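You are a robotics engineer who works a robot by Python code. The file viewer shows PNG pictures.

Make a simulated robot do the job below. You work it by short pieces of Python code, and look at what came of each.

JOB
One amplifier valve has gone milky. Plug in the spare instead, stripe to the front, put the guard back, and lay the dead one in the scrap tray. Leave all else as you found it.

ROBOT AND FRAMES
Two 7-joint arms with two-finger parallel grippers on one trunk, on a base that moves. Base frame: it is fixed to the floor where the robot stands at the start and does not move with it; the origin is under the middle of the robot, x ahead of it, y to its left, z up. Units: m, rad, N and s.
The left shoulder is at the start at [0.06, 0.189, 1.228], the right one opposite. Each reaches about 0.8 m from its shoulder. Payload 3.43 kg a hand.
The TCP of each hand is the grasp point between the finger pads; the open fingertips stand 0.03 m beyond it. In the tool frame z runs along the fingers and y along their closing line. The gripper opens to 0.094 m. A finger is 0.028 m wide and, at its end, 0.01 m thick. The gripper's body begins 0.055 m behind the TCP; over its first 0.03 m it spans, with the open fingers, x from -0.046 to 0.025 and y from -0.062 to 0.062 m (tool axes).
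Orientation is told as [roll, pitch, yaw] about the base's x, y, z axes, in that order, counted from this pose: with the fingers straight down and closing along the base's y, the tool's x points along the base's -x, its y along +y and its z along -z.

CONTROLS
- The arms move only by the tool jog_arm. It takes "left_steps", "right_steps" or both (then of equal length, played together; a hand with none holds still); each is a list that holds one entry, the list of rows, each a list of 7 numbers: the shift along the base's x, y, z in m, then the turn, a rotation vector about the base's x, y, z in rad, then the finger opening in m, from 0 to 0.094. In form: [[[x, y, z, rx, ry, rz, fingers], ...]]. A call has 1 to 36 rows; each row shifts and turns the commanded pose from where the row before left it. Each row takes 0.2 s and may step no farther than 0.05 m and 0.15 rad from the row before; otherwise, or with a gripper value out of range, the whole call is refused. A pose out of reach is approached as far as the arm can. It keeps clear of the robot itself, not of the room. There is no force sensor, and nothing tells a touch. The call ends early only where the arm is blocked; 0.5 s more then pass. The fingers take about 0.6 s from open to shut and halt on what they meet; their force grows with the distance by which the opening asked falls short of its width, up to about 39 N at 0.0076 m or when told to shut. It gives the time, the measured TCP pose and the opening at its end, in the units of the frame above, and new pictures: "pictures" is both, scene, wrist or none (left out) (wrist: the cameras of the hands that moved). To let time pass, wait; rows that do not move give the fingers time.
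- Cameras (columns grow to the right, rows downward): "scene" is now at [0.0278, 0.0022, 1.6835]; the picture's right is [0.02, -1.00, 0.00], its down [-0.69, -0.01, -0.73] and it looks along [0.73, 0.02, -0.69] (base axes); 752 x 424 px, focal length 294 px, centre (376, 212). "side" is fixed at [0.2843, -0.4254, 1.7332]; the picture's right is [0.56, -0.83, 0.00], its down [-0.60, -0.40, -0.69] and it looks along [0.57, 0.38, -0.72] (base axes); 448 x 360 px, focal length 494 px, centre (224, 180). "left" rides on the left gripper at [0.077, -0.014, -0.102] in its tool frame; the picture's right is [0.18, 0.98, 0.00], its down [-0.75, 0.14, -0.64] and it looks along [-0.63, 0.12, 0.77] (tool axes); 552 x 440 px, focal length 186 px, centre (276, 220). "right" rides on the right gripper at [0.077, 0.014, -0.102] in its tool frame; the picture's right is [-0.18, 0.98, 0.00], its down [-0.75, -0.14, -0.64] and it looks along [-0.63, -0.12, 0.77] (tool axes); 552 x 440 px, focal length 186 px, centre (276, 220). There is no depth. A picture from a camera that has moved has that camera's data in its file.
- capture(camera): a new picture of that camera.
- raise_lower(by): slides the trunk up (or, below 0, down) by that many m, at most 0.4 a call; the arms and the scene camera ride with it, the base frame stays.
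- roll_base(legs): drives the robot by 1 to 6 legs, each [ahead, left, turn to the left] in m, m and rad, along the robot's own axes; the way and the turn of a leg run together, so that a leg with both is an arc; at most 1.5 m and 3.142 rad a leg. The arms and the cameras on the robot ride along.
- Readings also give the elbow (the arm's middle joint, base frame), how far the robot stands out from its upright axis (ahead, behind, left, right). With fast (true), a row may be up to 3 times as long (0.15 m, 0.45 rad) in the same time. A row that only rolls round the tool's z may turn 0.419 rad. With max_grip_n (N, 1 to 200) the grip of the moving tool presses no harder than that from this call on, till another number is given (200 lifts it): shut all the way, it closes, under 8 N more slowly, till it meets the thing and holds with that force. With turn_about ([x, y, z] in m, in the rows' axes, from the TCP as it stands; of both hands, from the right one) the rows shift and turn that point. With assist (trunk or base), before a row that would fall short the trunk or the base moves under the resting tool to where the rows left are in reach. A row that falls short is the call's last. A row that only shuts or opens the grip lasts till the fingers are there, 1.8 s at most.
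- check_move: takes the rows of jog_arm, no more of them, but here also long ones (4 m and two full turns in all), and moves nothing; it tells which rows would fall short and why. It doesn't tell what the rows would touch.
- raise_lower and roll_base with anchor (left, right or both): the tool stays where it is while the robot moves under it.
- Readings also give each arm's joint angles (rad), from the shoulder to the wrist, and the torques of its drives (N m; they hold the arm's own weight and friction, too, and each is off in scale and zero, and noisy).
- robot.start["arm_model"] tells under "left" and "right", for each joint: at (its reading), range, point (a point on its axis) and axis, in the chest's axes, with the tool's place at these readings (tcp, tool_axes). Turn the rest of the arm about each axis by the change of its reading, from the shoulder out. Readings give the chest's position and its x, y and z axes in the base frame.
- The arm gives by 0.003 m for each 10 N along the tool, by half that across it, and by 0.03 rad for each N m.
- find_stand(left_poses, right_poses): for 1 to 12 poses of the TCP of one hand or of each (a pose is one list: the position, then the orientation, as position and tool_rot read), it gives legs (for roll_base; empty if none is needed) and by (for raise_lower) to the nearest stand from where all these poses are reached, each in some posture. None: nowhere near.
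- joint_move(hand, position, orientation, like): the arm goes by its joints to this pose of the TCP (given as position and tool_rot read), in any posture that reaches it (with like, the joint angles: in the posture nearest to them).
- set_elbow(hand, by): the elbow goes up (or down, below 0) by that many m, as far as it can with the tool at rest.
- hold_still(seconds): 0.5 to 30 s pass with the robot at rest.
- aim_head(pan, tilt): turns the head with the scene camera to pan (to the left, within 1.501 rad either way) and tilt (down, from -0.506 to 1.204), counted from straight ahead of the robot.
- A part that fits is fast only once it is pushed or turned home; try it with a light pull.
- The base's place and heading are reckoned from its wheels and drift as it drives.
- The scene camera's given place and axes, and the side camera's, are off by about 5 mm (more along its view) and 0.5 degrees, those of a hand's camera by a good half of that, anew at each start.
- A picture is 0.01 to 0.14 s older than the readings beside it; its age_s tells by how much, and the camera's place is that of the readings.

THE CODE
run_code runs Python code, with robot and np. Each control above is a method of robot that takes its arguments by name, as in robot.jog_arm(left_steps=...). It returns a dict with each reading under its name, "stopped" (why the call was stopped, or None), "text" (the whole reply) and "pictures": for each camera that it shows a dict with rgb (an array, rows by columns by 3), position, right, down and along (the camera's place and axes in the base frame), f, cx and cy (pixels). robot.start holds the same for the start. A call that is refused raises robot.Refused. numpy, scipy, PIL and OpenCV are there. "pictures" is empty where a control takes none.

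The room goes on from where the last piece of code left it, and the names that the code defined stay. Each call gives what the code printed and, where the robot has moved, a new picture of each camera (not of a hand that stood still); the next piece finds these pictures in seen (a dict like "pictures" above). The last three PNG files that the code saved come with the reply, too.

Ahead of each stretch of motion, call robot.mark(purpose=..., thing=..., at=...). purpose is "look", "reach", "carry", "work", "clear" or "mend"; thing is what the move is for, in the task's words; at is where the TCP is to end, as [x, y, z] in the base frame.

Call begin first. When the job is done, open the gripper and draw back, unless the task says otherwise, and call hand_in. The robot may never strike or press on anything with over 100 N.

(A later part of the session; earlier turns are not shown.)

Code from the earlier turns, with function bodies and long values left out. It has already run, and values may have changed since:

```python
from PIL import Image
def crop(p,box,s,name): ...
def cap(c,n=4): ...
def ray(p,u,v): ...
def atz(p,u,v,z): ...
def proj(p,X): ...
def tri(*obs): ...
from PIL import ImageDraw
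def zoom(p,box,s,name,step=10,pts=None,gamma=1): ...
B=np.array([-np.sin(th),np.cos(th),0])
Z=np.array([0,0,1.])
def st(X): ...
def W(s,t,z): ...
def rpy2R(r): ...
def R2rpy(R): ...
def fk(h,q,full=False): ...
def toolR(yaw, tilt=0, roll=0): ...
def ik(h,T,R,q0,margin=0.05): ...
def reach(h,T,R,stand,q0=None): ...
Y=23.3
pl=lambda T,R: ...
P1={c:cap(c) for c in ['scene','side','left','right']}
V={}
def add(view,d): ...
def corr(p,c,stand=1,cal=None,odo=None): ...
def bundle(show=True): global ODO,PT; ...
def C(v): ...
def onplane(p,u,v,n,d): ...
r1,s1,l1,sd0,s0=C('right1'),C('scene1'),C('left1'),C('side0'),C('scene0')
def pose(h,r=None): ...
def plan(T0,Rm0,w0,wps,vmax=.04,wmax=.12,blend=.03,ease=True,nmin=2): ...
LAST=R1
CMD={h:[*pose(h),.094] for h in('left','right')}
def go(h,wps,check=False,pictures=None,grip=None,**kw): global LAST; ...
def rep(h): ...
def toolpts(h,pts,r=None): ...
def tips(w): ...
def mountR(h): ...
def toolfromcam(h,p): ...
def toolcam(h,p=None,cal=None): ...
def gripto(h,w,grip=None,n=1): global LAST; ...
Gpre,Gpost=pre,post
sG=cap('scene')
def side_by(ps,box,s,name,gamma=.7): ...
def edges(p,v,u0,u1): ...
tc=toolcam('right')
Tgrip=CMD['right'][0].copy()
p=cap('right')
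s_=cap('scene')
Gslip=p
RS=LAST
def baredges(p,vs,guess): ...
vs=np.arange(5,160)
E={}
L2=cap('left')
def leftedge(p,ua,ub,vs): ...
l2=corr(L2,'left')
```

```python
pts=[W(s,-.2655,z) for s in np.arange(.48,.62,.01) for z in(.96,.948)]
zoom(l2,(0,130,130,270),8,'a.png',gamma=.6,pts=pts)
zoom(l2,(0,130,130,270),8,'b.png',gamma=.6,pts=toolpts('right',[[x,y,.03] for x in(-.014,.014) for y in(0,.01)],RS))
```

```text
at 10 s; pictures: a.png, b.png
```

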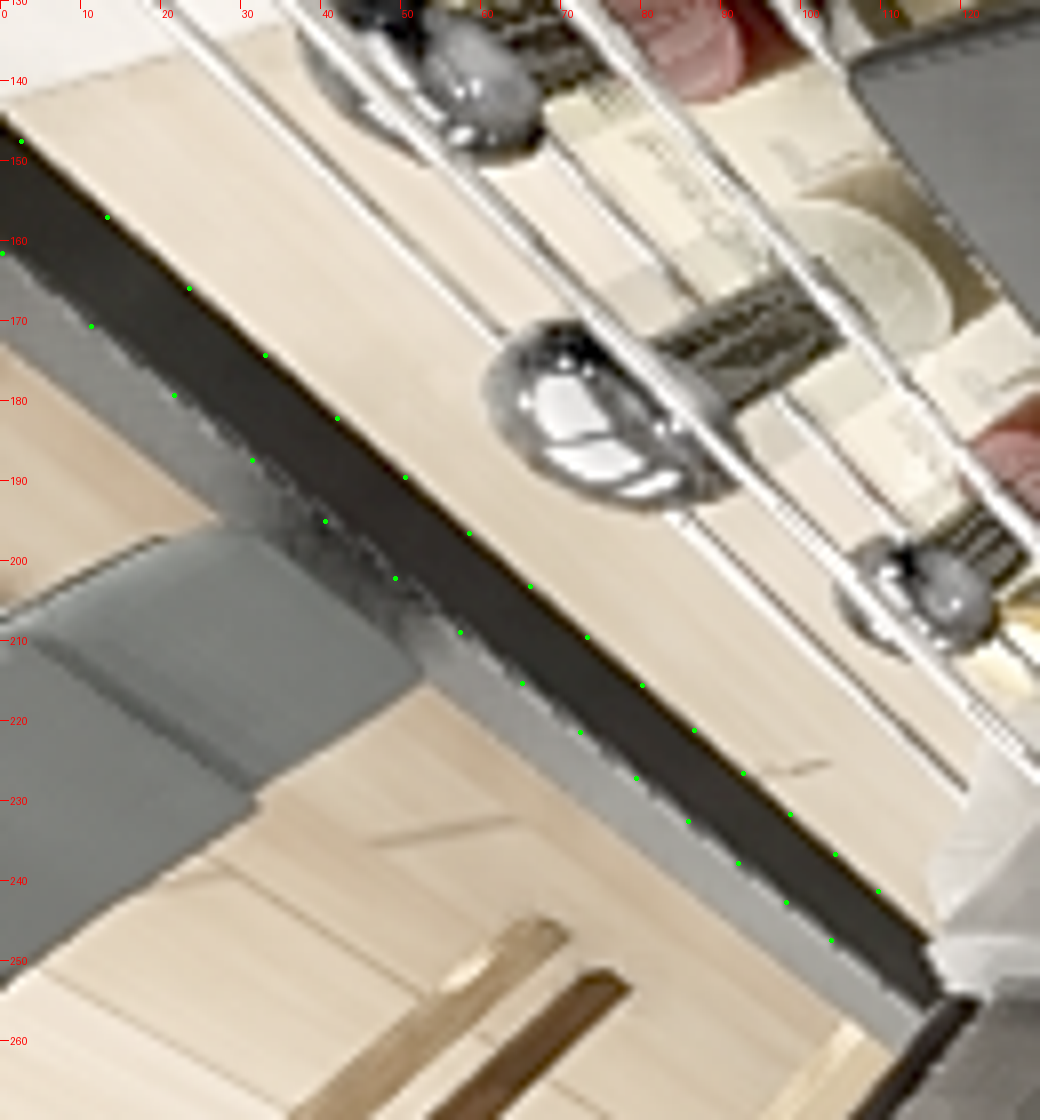

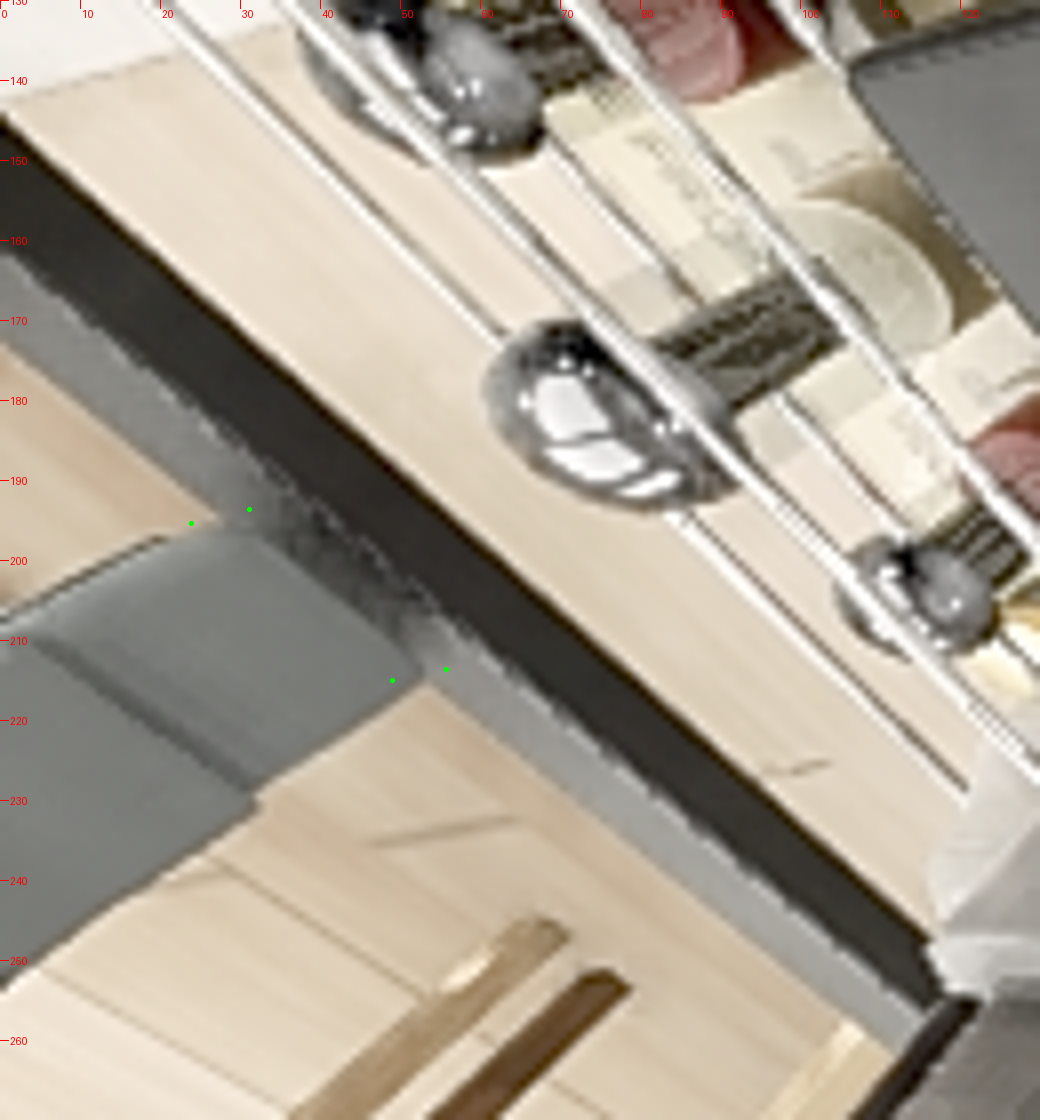

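```python
Tc=CMD['right'][0].copy()
Tg2=Tc+W(0,.0003,-.042)
robot.mark(purpose="mend",thing="guard",at=list(map(float,Tg2)))
gripto('right',.028)
go('right',[(Tg2,toolR(Y),.028)],vmax=.02)
def barpos(pp,h):
    g=pp['rgb'].astype(float).mean(2)
    return g
pre2=cap('right'); lp=corr(cap('left'),'left')
print(st(toolfromcam('right',pre2)[0]))
zoom(corr(pre2,'right'),(190,0,330,260),5,'a.png',gamma=.6)
zoom(lp,(0,130,130,270),8,'b.png',gamma=.6)
g=pre2['rgb'].astype(float).mean(2)
for v,u0 in((10,210),(80,228),(150,246)): print(v,u0,edges(pre2,v,u0,u0+56))
```

```text
right t 10.8 stopped None st [ 0.5385 -0.2737  0.9965] err mm [-2.3  0.2  1.5] rot err deg [-0.21 -0.09  0.19] w 0.0278 q [-0.6, 0.557, 0.527, 1.461, -0.007, 0.595, 0.199] tq [-0.14, -19.65, -12.51, -4.89, 0.0, 0.02, 0.01]
right t 11.9 stopped None st [ 0.5377 -0.2732  0.9557] err mm [-3.1  0.4  2.7] rot err deg [-0.23 -0.04  0.13] w 0.0278 q [-0.602, 0.648, 0.559, 1.419, -0.007, 0.518, 0.202] tq [0.09, -21.31, -12.22, -4.16, -0.02, -0.07, 0.0]
[ 0.5377 -0.2731  0.9543]
10 210 [168, 244, 151, 51, 62, 99, 124, 122, 120, 117, 116, 115, 115, 114, 113, 112, 114, 115, 113, 114, 115, 117, 117, 118, 120, 121, 121, 121, 121, 122, 122, 123, 122, 123, 123, 123, 123, 123, 122, 122, 124, 121, 68, 47, 45, 31, 51, 134, 87, 56, 63, 60, 72, 64, 69, 48]
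80 228 [115, 200, 250, 137, 49, 82, 104, 102, 102, 100, 97, 96, 96, 96, 94, 95, 94, 93, 93, 94, 93, 93, 92, 92, 92, 92, 92, 89, 90, 89, 89, 89, 89, 89, 89, 94, 60, 40, 37, 30, 75, 96, 94, 88, 95, 101, 102, 107, 114, 123, 120, 126, 128, 133, 142, 114]
150 246 [213, 140, 221, 234, 83, 46, 82, 74, 69, 66, 61, 59, 60, 58, 57, 58, 58, 57, 56, 56, 58, 58, 58, 57, 59, 59, 60, 61, 63, 68, 58, 43, 26, 50, 149, 166, 163, 164, 167, 171, 173, 183, 158, 151, 163, 146, 129, 161, 158, 157, 154, 153, 150, 150, 143, 138]
at 12 s; pictures: scene, right, side, a.png, b.png
```

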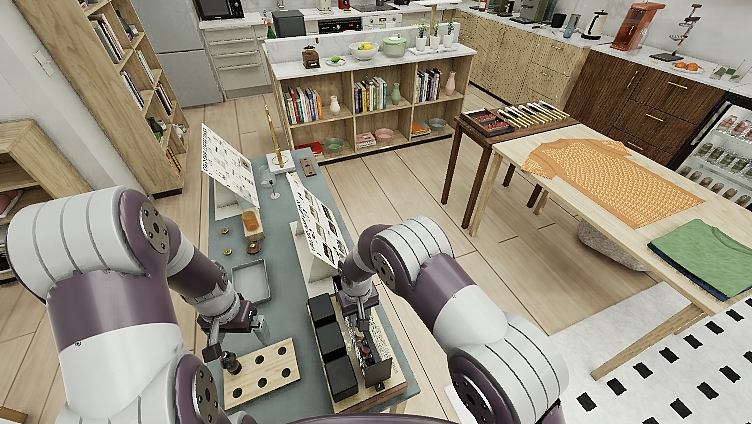

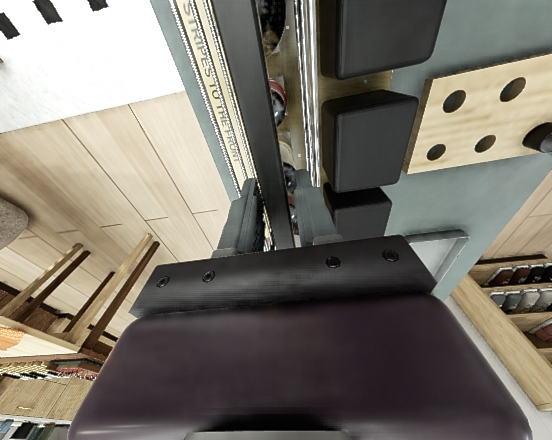

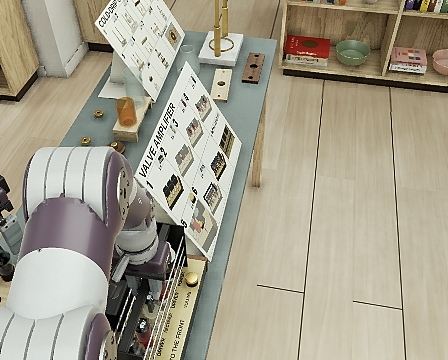

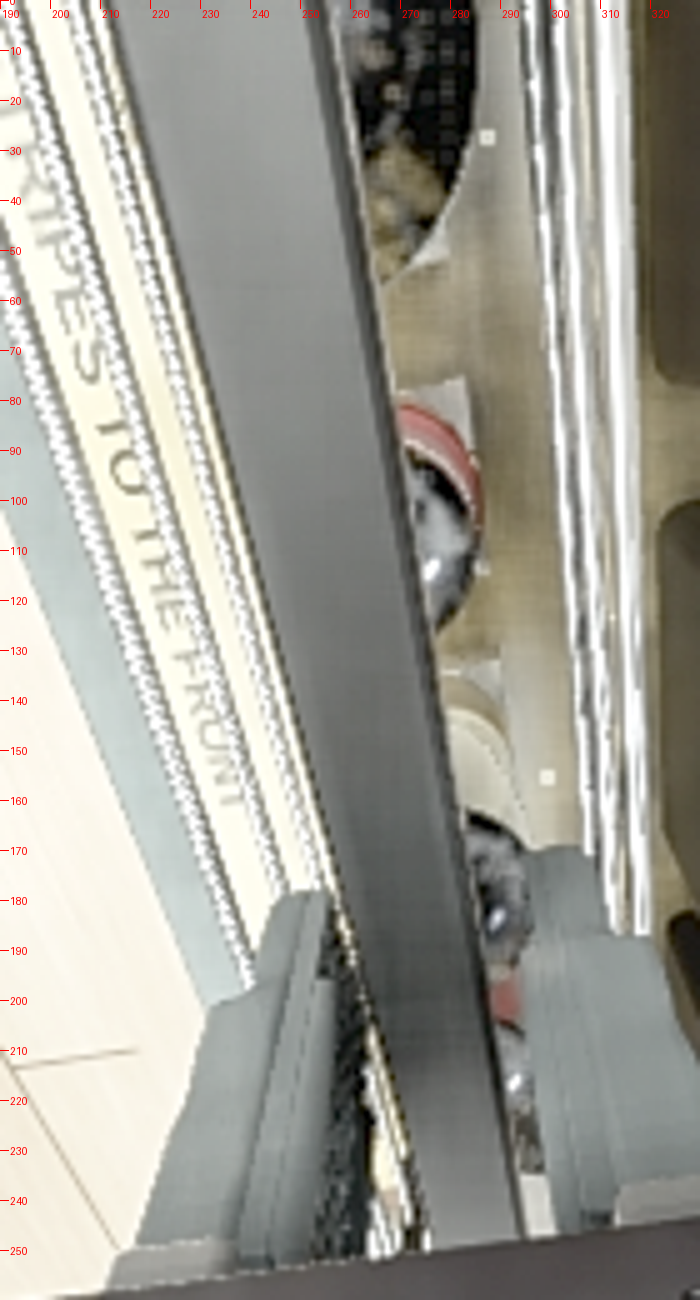

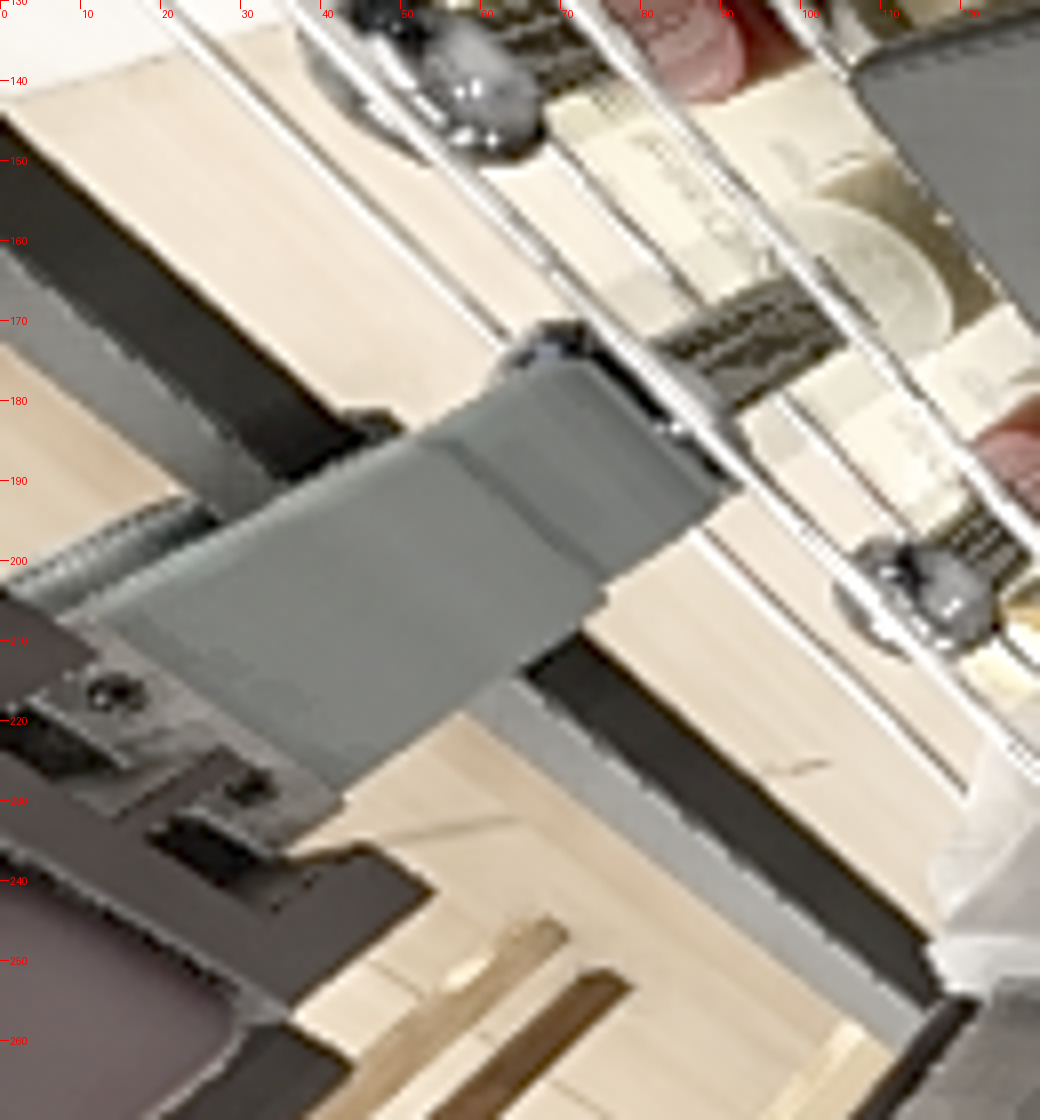

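```python
gripto('right',0.0)
post2=cap('right'); Tg2=CMD['right'][0].copy(); RG2=LAST; sG2=cap('scene'); lG2=cap('left')
print(st(toolfromcam('right',post2)[0]))
for v,u0 in((10,210),(80,228),(150,246)): print(v,u0,edges(post2,v,u0,u0+56))
go('right',[(Tg2+.008*Z,toolR(Y),0)],vmax=.004)
p=cap('right'); lp=cap('left'); print(st(toolfromcam('right',p)[0]))
for v,u0 in((10,210),(80,228),(150,246)): print(v,u0,edges(p,v,u0,u0+56))
side_by([lG2,lp],(0,100,130,270),5,'a.png',.6)
side_by([post2,p],(190,0,340,260),4,'b.png',.6)
```

```text
right t 12.5 stopped None st [ 0.5379 -0.2732  0.9556] err mm [-2.9  0.4  2.6] rot err deg [0.11 0.05 0.08] w 0.0204 q [-0.599, 0.646, 0.56, 1.421, 0.003, 0.513, 0.19] tq [0.26, -20.63, -12.4, -4.51, -0.05, 0.25, -0.04]
[ 0.5382 -0.2733  0.9514]
10 210 [247, 181, 65, 51, 87, 118, 121, 120, 120, 117, 117, 116, 117, 117, 117, 117, 117, 117, 116, 116, 115, 117, 118, 117, 117, 118, 118, 118, 119, 118, 118, 118, 118, 119, 120, 118, 118, 118, 116, 114, 114, 94, 48, 41, 30, 28, 62, 86, 60, 56, 53, 61, 72, 67, 54, 41]
80 228 [150, 233, 222, 81, 42, 92, 100, 96, 93, 92, 90, 89, 89, 89, 89, 90, 92, 89, 89, 89, 90, 89, 89, 89, 88, 88, 86, 84, 84, 83, 82, 82, 81, 79, 83, 85, 49, 37, 32, 39, 101, 90, 72, 73, 77, 82, 79, 89, 99, 100, 100, 107, 114, 123, 122, 60]
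150 246 [162, 141, 237, 232, 88, 46, 80, 73, 69, 67, 62, 59, 59, 56, 57, 57, 55, 55, 54, 54, 54, 54, 53, 53, 53, 54, 53, 55, 62, 68, 62, 45, 32, 56, 159, 159, 156, 157, 162, 166, 158, 179, 158, 150, 155, 123, 158, 165, 156, 153, 151, 147, 139, 137, 129, 124]
right t 13.6 stopped None st [ 0.5385 -0.2738  0.9605] err mm [-2.3 -0.2 -0.5] rot err deg [ 0.17  0.2  -0.04] w 0.0204 q [-0.597, 0.632, 0.555, 1.429, 0.007, 0.525, 0.187] tq [0.21, -22.5, -14.52, -5.9, -0.23, 0.18, -0.06]
[ 0.5394 -0.2728  0.9589]
10 210 [250, 215, 73, 52, 90, 117, 115, 113, 110, 109, 108, 108, 107, 107, 106, 106, 106, 104, 105, 105, 105, 106, 106, 107, 107, 108, 108, 107, 107, 107, 106, 105, 105, 105, 105, 104, 104, 103, 102, 101, 103, 69, 42, 40, 25, 39, 108, 116, 64, 59, 61, 65, 78, 86, 79, 55]
80 228 [152, 233, 206, 71, 51, 96, 101, 97, 96, 93, 89, 88, 88, 87, 86, 86, 85, 85, 85, 85, 84, 83, 83, 83, 82, 82, 80, 79, 78, 78, 78, 77, 77, 75, 78, 77, 43, 35, 25, 39, 108, 101, 94, 89, 82, 73, 66, 66, 82, 76, 82, 88, 93, 97, 105, 54]
150 246 [154, 112, 239, 224, 78, 46, 76, 70, 69, 63, 57, 56, 56, 54, 54, 55, 53, 52, 52, 52, 52, 52, 52, 51, 53, 52, 53, 53, 58, 65, 57, 42, 32, 51, 141, 153, 150, 151, 155, 157, 160, 166, 173, 153, 160, 146, 144, 160, 152, 150, 149, 144, 135, 134, 126, 126]
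at 14 s; pictures: scene, right, side, a.png, b.png
```

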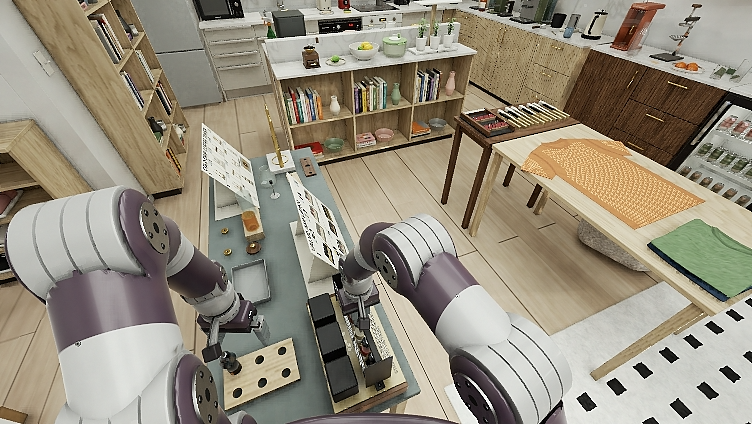

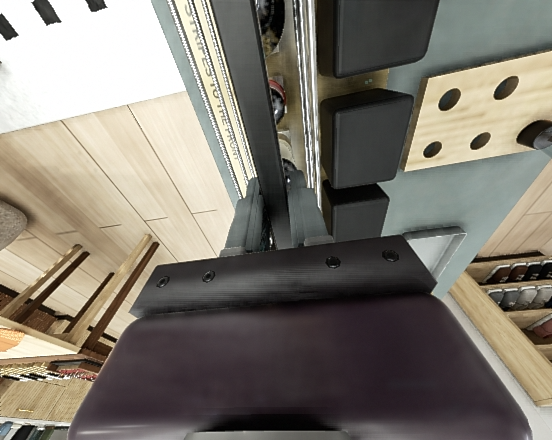

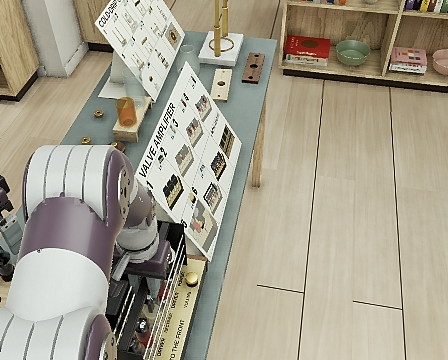

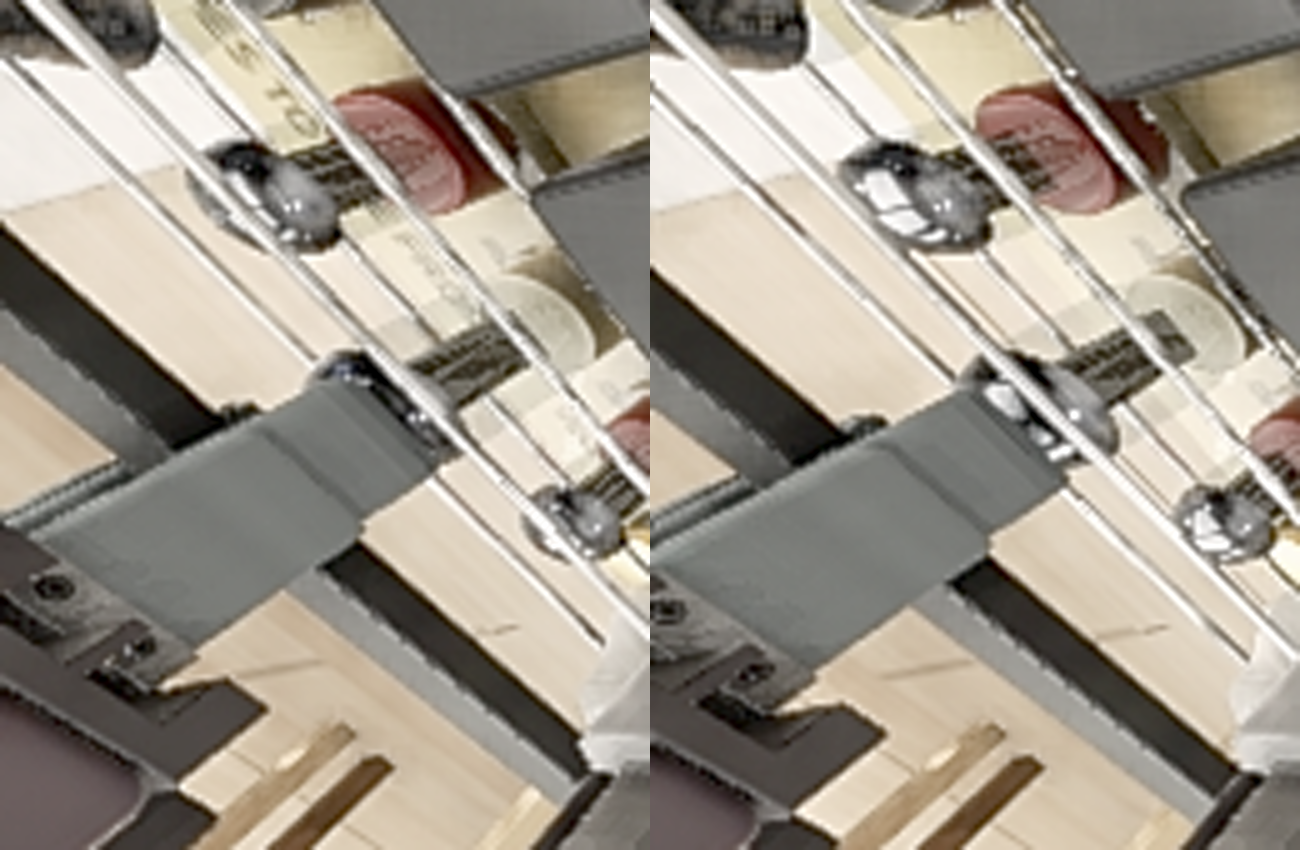

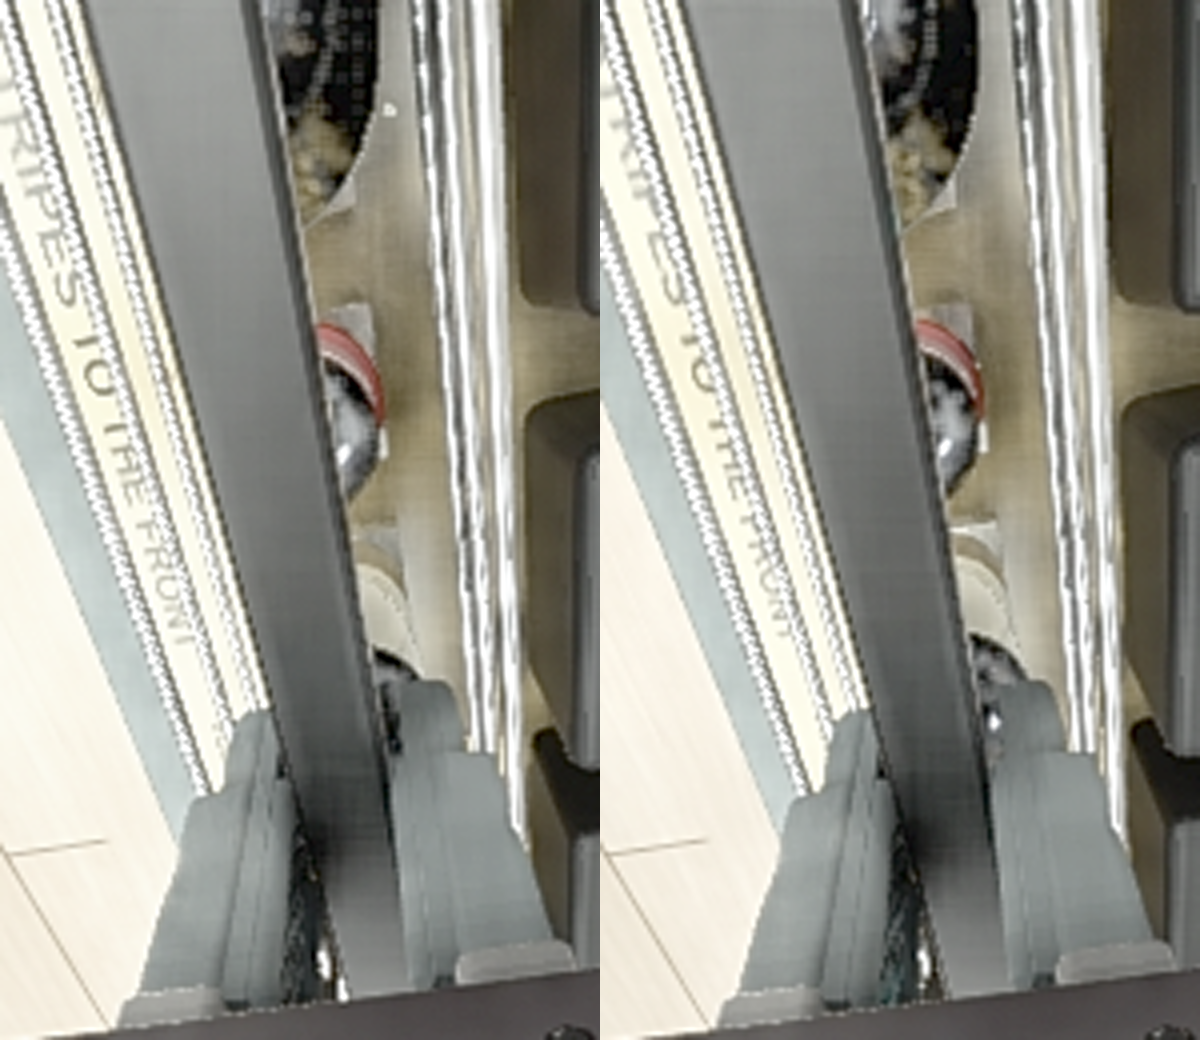

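```python
robot.mark(purpose="carry",thing="guard",at=list(map(float,Tg2+W(-.04,-.23,.115))))
go('right',[(Tg2+.04*Z,toolR(Y),0)],vmax=.01)
def barchk(p):
    for v,u0 in((10,210),(80,228),(150,246)): print(v,u0,edges(p,v,u0,u0+9),edges(p,v,u0+48-(v//10)-4+ (0 if v<100 else 0),u0+52-(v//10)+3))
p=cap('right'); barchk(post2); barchk(p); lp=cap('left')
side_by([lG2,lp],(0,100,130,270),5,'a.png',.6)
side_by([sG2,cap('scene')],(350,335,410,405),10,'b.png')
```

```text
right t 14.9 stopped None st [ 0.5365 -0.2726  0.996 ] err mm [-4.3  1.   3. ] rot err deg [0.05 0.02 0.13] w 0.0204 q [-0.6, 0.553, 0.531, 1.466, 0.002, 0.59, 0.194] tq [-0.17, -21.7, -14.46, -5.99, 0.04, 0.17, 0.0]
10 210 [247, 181, 65, 51, 87, 118, 121, 120, 120] [41, 30, 28, 62, 86, 60, 56, 53, 61, 72, 67]
80 228 [150, 233, 222, 81, 42, 92, 100, 96, 93] [49, 37, 32, 39, 101, 90, 72, 73, 77, 82, 79]
150 246 [162, 141, 237, 232, 88, 46, 80, 73, 69] [68, 62, 45, 32, 56, 159, 159, 156, 157, 162, 166]
10 210 [252, 219, 76, 57, 96, 120, 117, 116, 112] [41, 27, 35, 127, 253, 255, 255, 125, 104, 118, 108]
80 228 [173, 243, 219, 77, 51, 98, 101, 98, 96] [44, 36, 24, 37, 102, 95, 83, 77, 74, 72, 79]
150 246 [192, 116, 246, 232, 82, 56, 76, 70, 67] [64, 57, 42, 34, 54, 142, 58, 54, 84, 83, 74]
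at 15 s; pictures: scene, right, side, a.png, b.png
```

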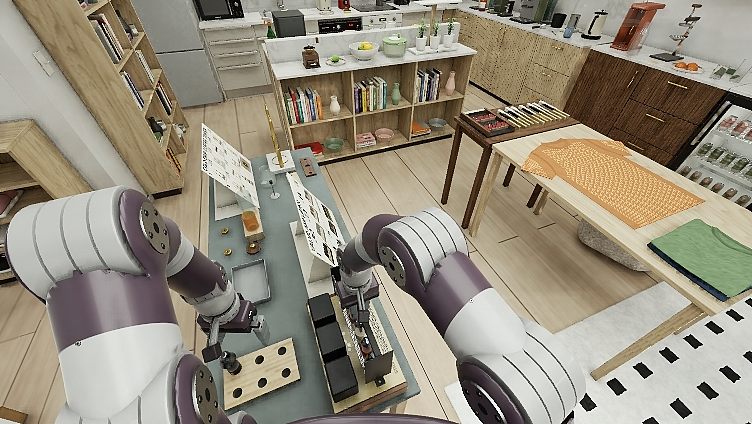

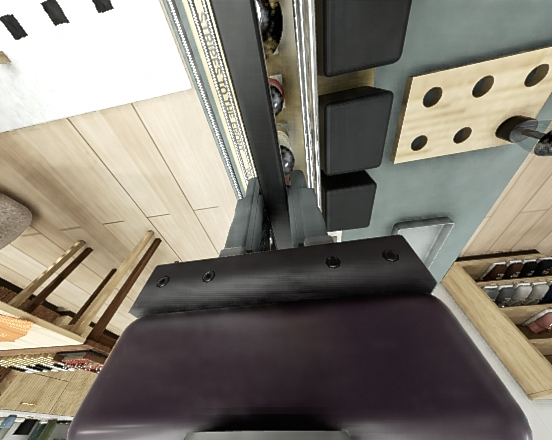

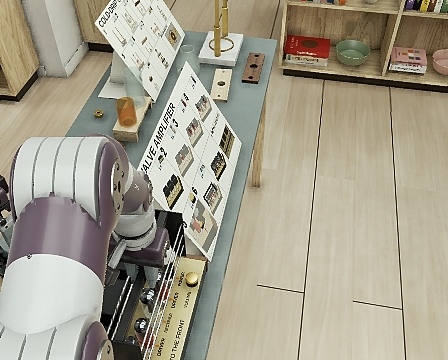

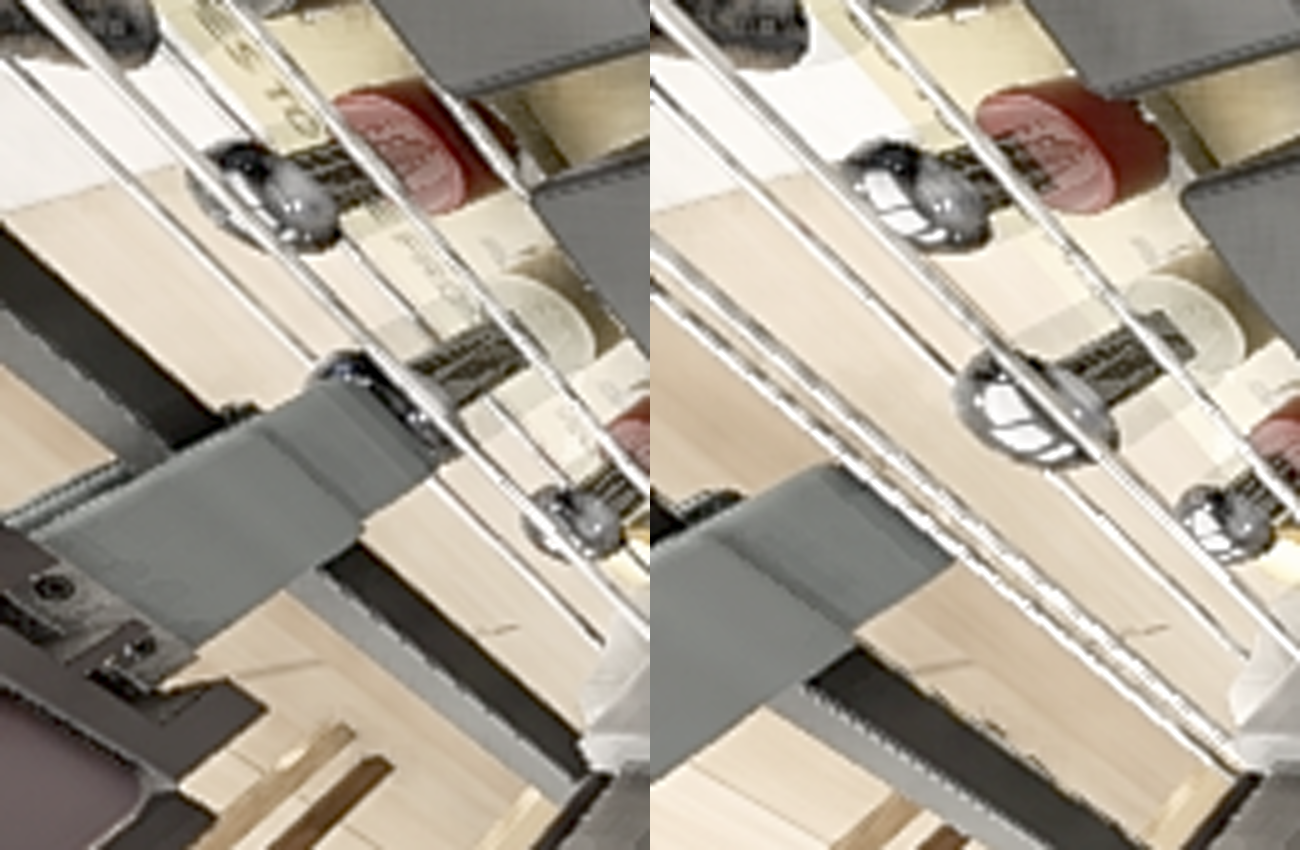

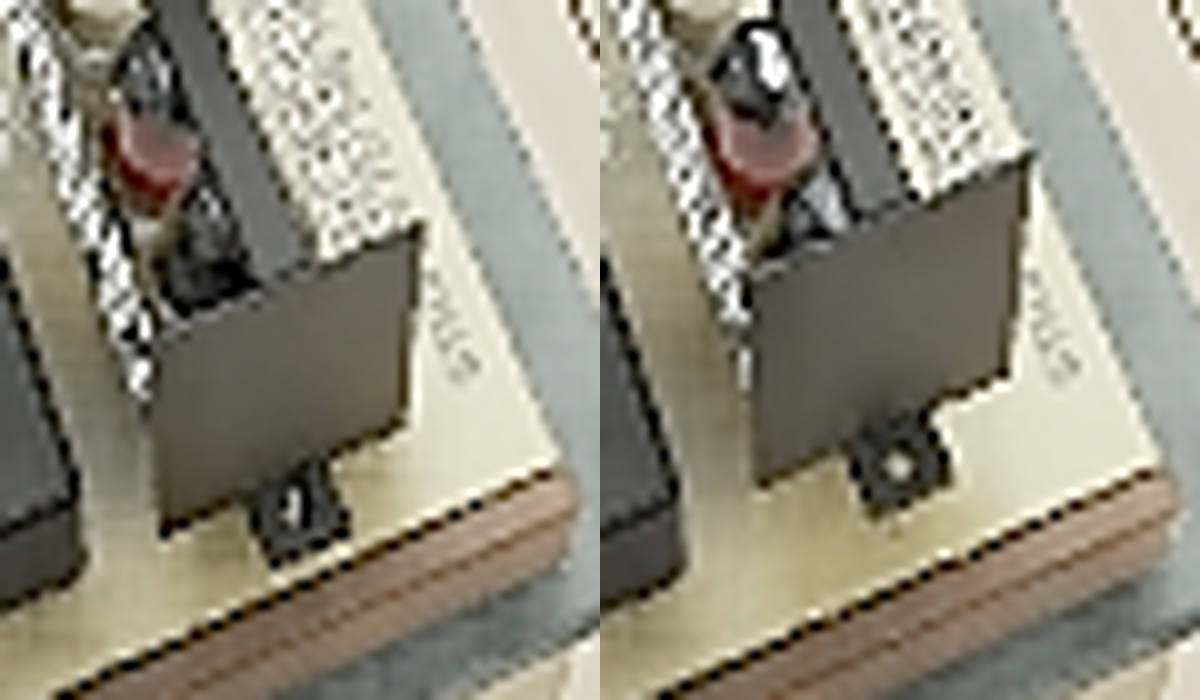

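```python
Ghold=cap('right')
Taside=Tg2+W(-.04,-.24,.125)
go('right',[(Tg2+.125*Z,toolR(Y),0),(Taside,toolR(Y),0)],vmax=.025,blend=.02)
P3={c:cap(c) for c in['scene','side','right','left']}
barchk(P3['right'])
zoom(P3['scene'],(315,265,395,355),12,'a.png',gamma=.7)
zoom(P3['side'],(130,225,215,320),11,'b.png',gamma=.7)
zoom(P3['right'],(330,20,500,240),6,'c.png',gamma=.7)
```

```text
right t 18.9 stopped None st [ 0.4978 -0.5112  1.0798] err mm [-3.   2.4  1.8] rot err deg [0.05 0.02 0.13] w 0.0204 q [-0.007, 0.347, 0.471, 1.573, 0.002, 0.75, -0.4] tq [-0.18, -20.52, -14.6, -6.93, 0.03, 0.16, -0.04]
10 210 [255, 201, 75, 62, 106, 134, 136, 133, 133] [43, 24, 17, 96, 243, 248, 245, 245, 243, 241, 240]
80 228 [218, 255, 215, 77, 66, 104, 109, 109, 108] [51, 42, 24, 37, 136, 250, 243, 236, 233, 233, 233]
150 246 [225, 137, 247, 238, 85, 61, 85, 82, 80] [74, 70, 47, 27, 63, 187, 243, 233, 229, 232, 232]
at 19 s; pictures: scene, right, side, a.png, b.png, c.png
```

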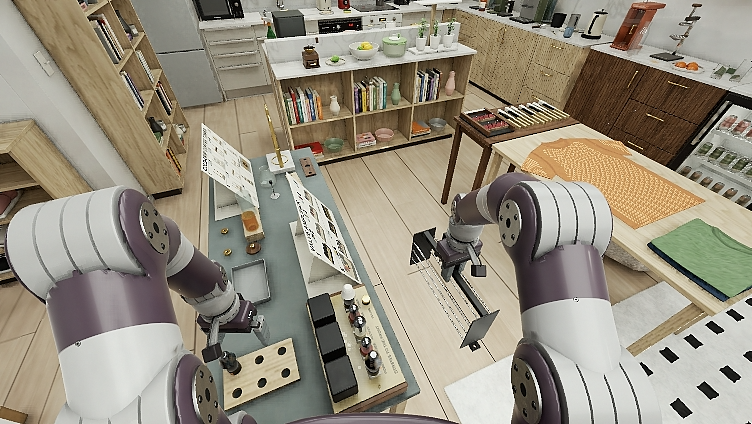

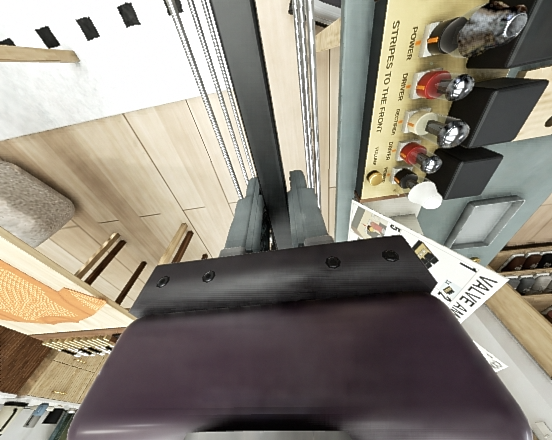

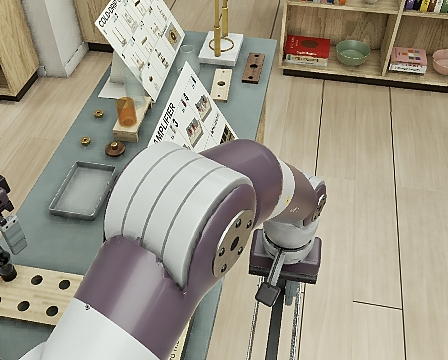

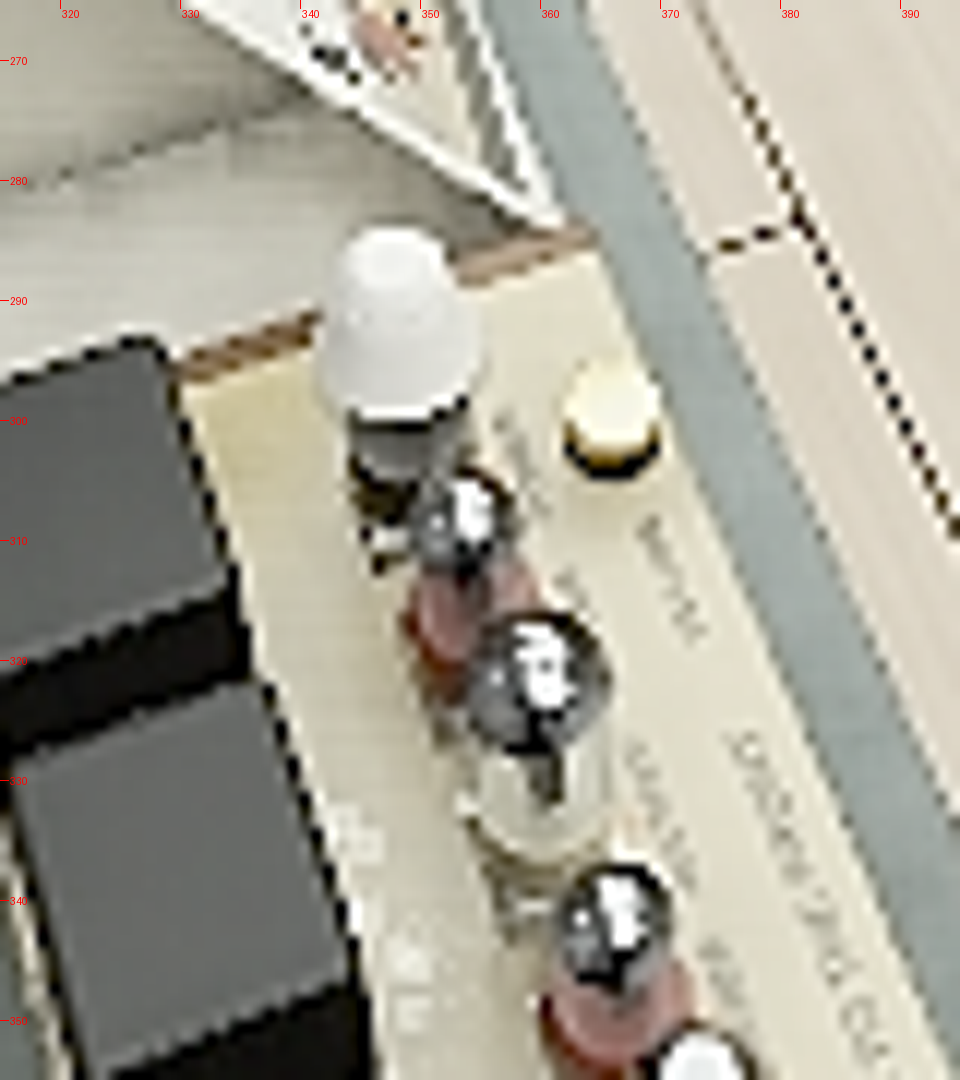

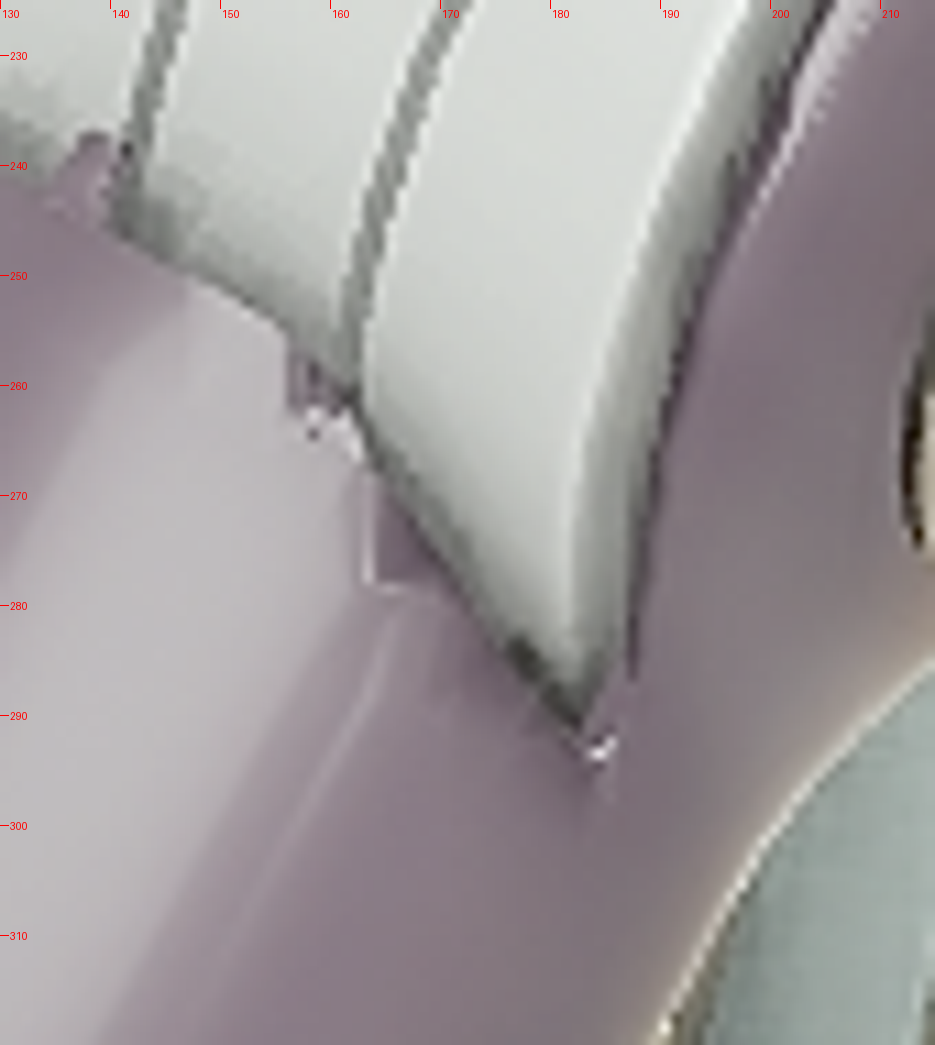

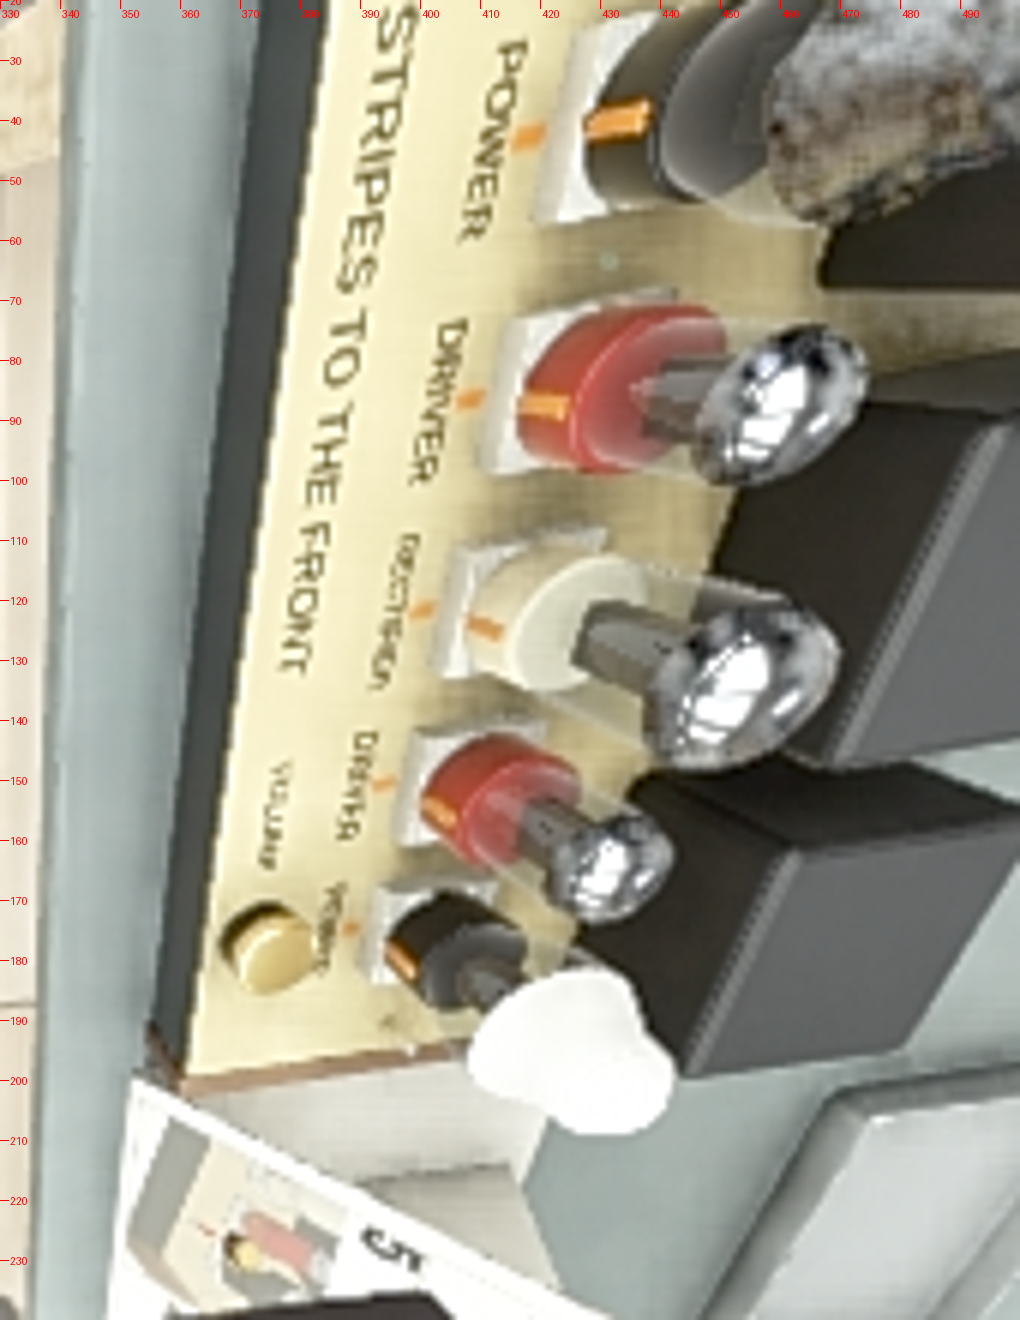

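```python
V['right3']=(P3['right'],'right',1); V['scene3']=(P3['scene'],'scene',1)
r3,s3=C('right3'),C('scene3')
for uv in[(418,43),(408,86.5),(400.3,121.7),(394,150.5),(388.5,174.6)]: print(st(atz(r3,*uv,.817)))
print('knob',st(tri((r3,374.8,179.3),(s3,366,299.2),(sd0,191.8,277.8))[0]))
def ring(c,r,z,n=40): a=np.linspace(0,2*np.pi,n+1); return np.stack([c[0]+r*np.cos(a),c[1]+r*np.sin(a),np.full(n+1,z)],1)
def draw(p,box,s,name,lines,gamma=.7,cols=None,step=10):
    zoom(p,box,s,name,gamma=gamma,step=step); im=Image.open(name); d=ImageDraw.Draw(im)
    for i,L in enumerate(lines):
        q=(proj(p,L)-box[:2])*s; d.line([tuple(x) for x in q],fill=(0,255,0) if cols is None else cols[i],width=1)
    im.save(name); return im
def hcat(ims,name):
    H=max(i.height for i in ims); o=Image.new('RGB',(sum(i.width for i in ims),H)); x=0
    for i in ims: o.paste(i,(x,0)); x+=i.width
    o.save(name)
PROF=[(.016,0),(.016,.018),(.0215,.055),(.0135,.085),(.006,.1)]
def valve(c,z0): return [ring(c,r,z0+h) for r,h in PROF]
cm=W(.641,-.2733,0); cs=W(.6025,.0873,0)
i1=draw(r3,(380,155,455,215),10,'t.png',valve(cm,.825)); i2=draw(s3,(330,275,370,320),13,'t.png',valve(cm,.825))
hcat([i1,i2],'a.png')
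i1=draw(C('right0'),(475,160,552,210),10,'t.png',valve(cs,.7767)); i2=draw(l1,(305,120,360,175),10,'t.png',valve(cs,.7767))
hcat([i1,i2],'b.png')
```

```text
[ 0.435  -0.2948  0.817 ]
[ 0.4862 -0.2953  0.817 ]
[ 0.5379 -0.2952  0.817 ]
[ 0.5895 -0.295   0.817 ]
[ 0.641  -0.2954  0.817 ]
knob [ 0.6392 -0.3285  0.8319]
at 19 s; pictures: a.png, t.png, b.png
```

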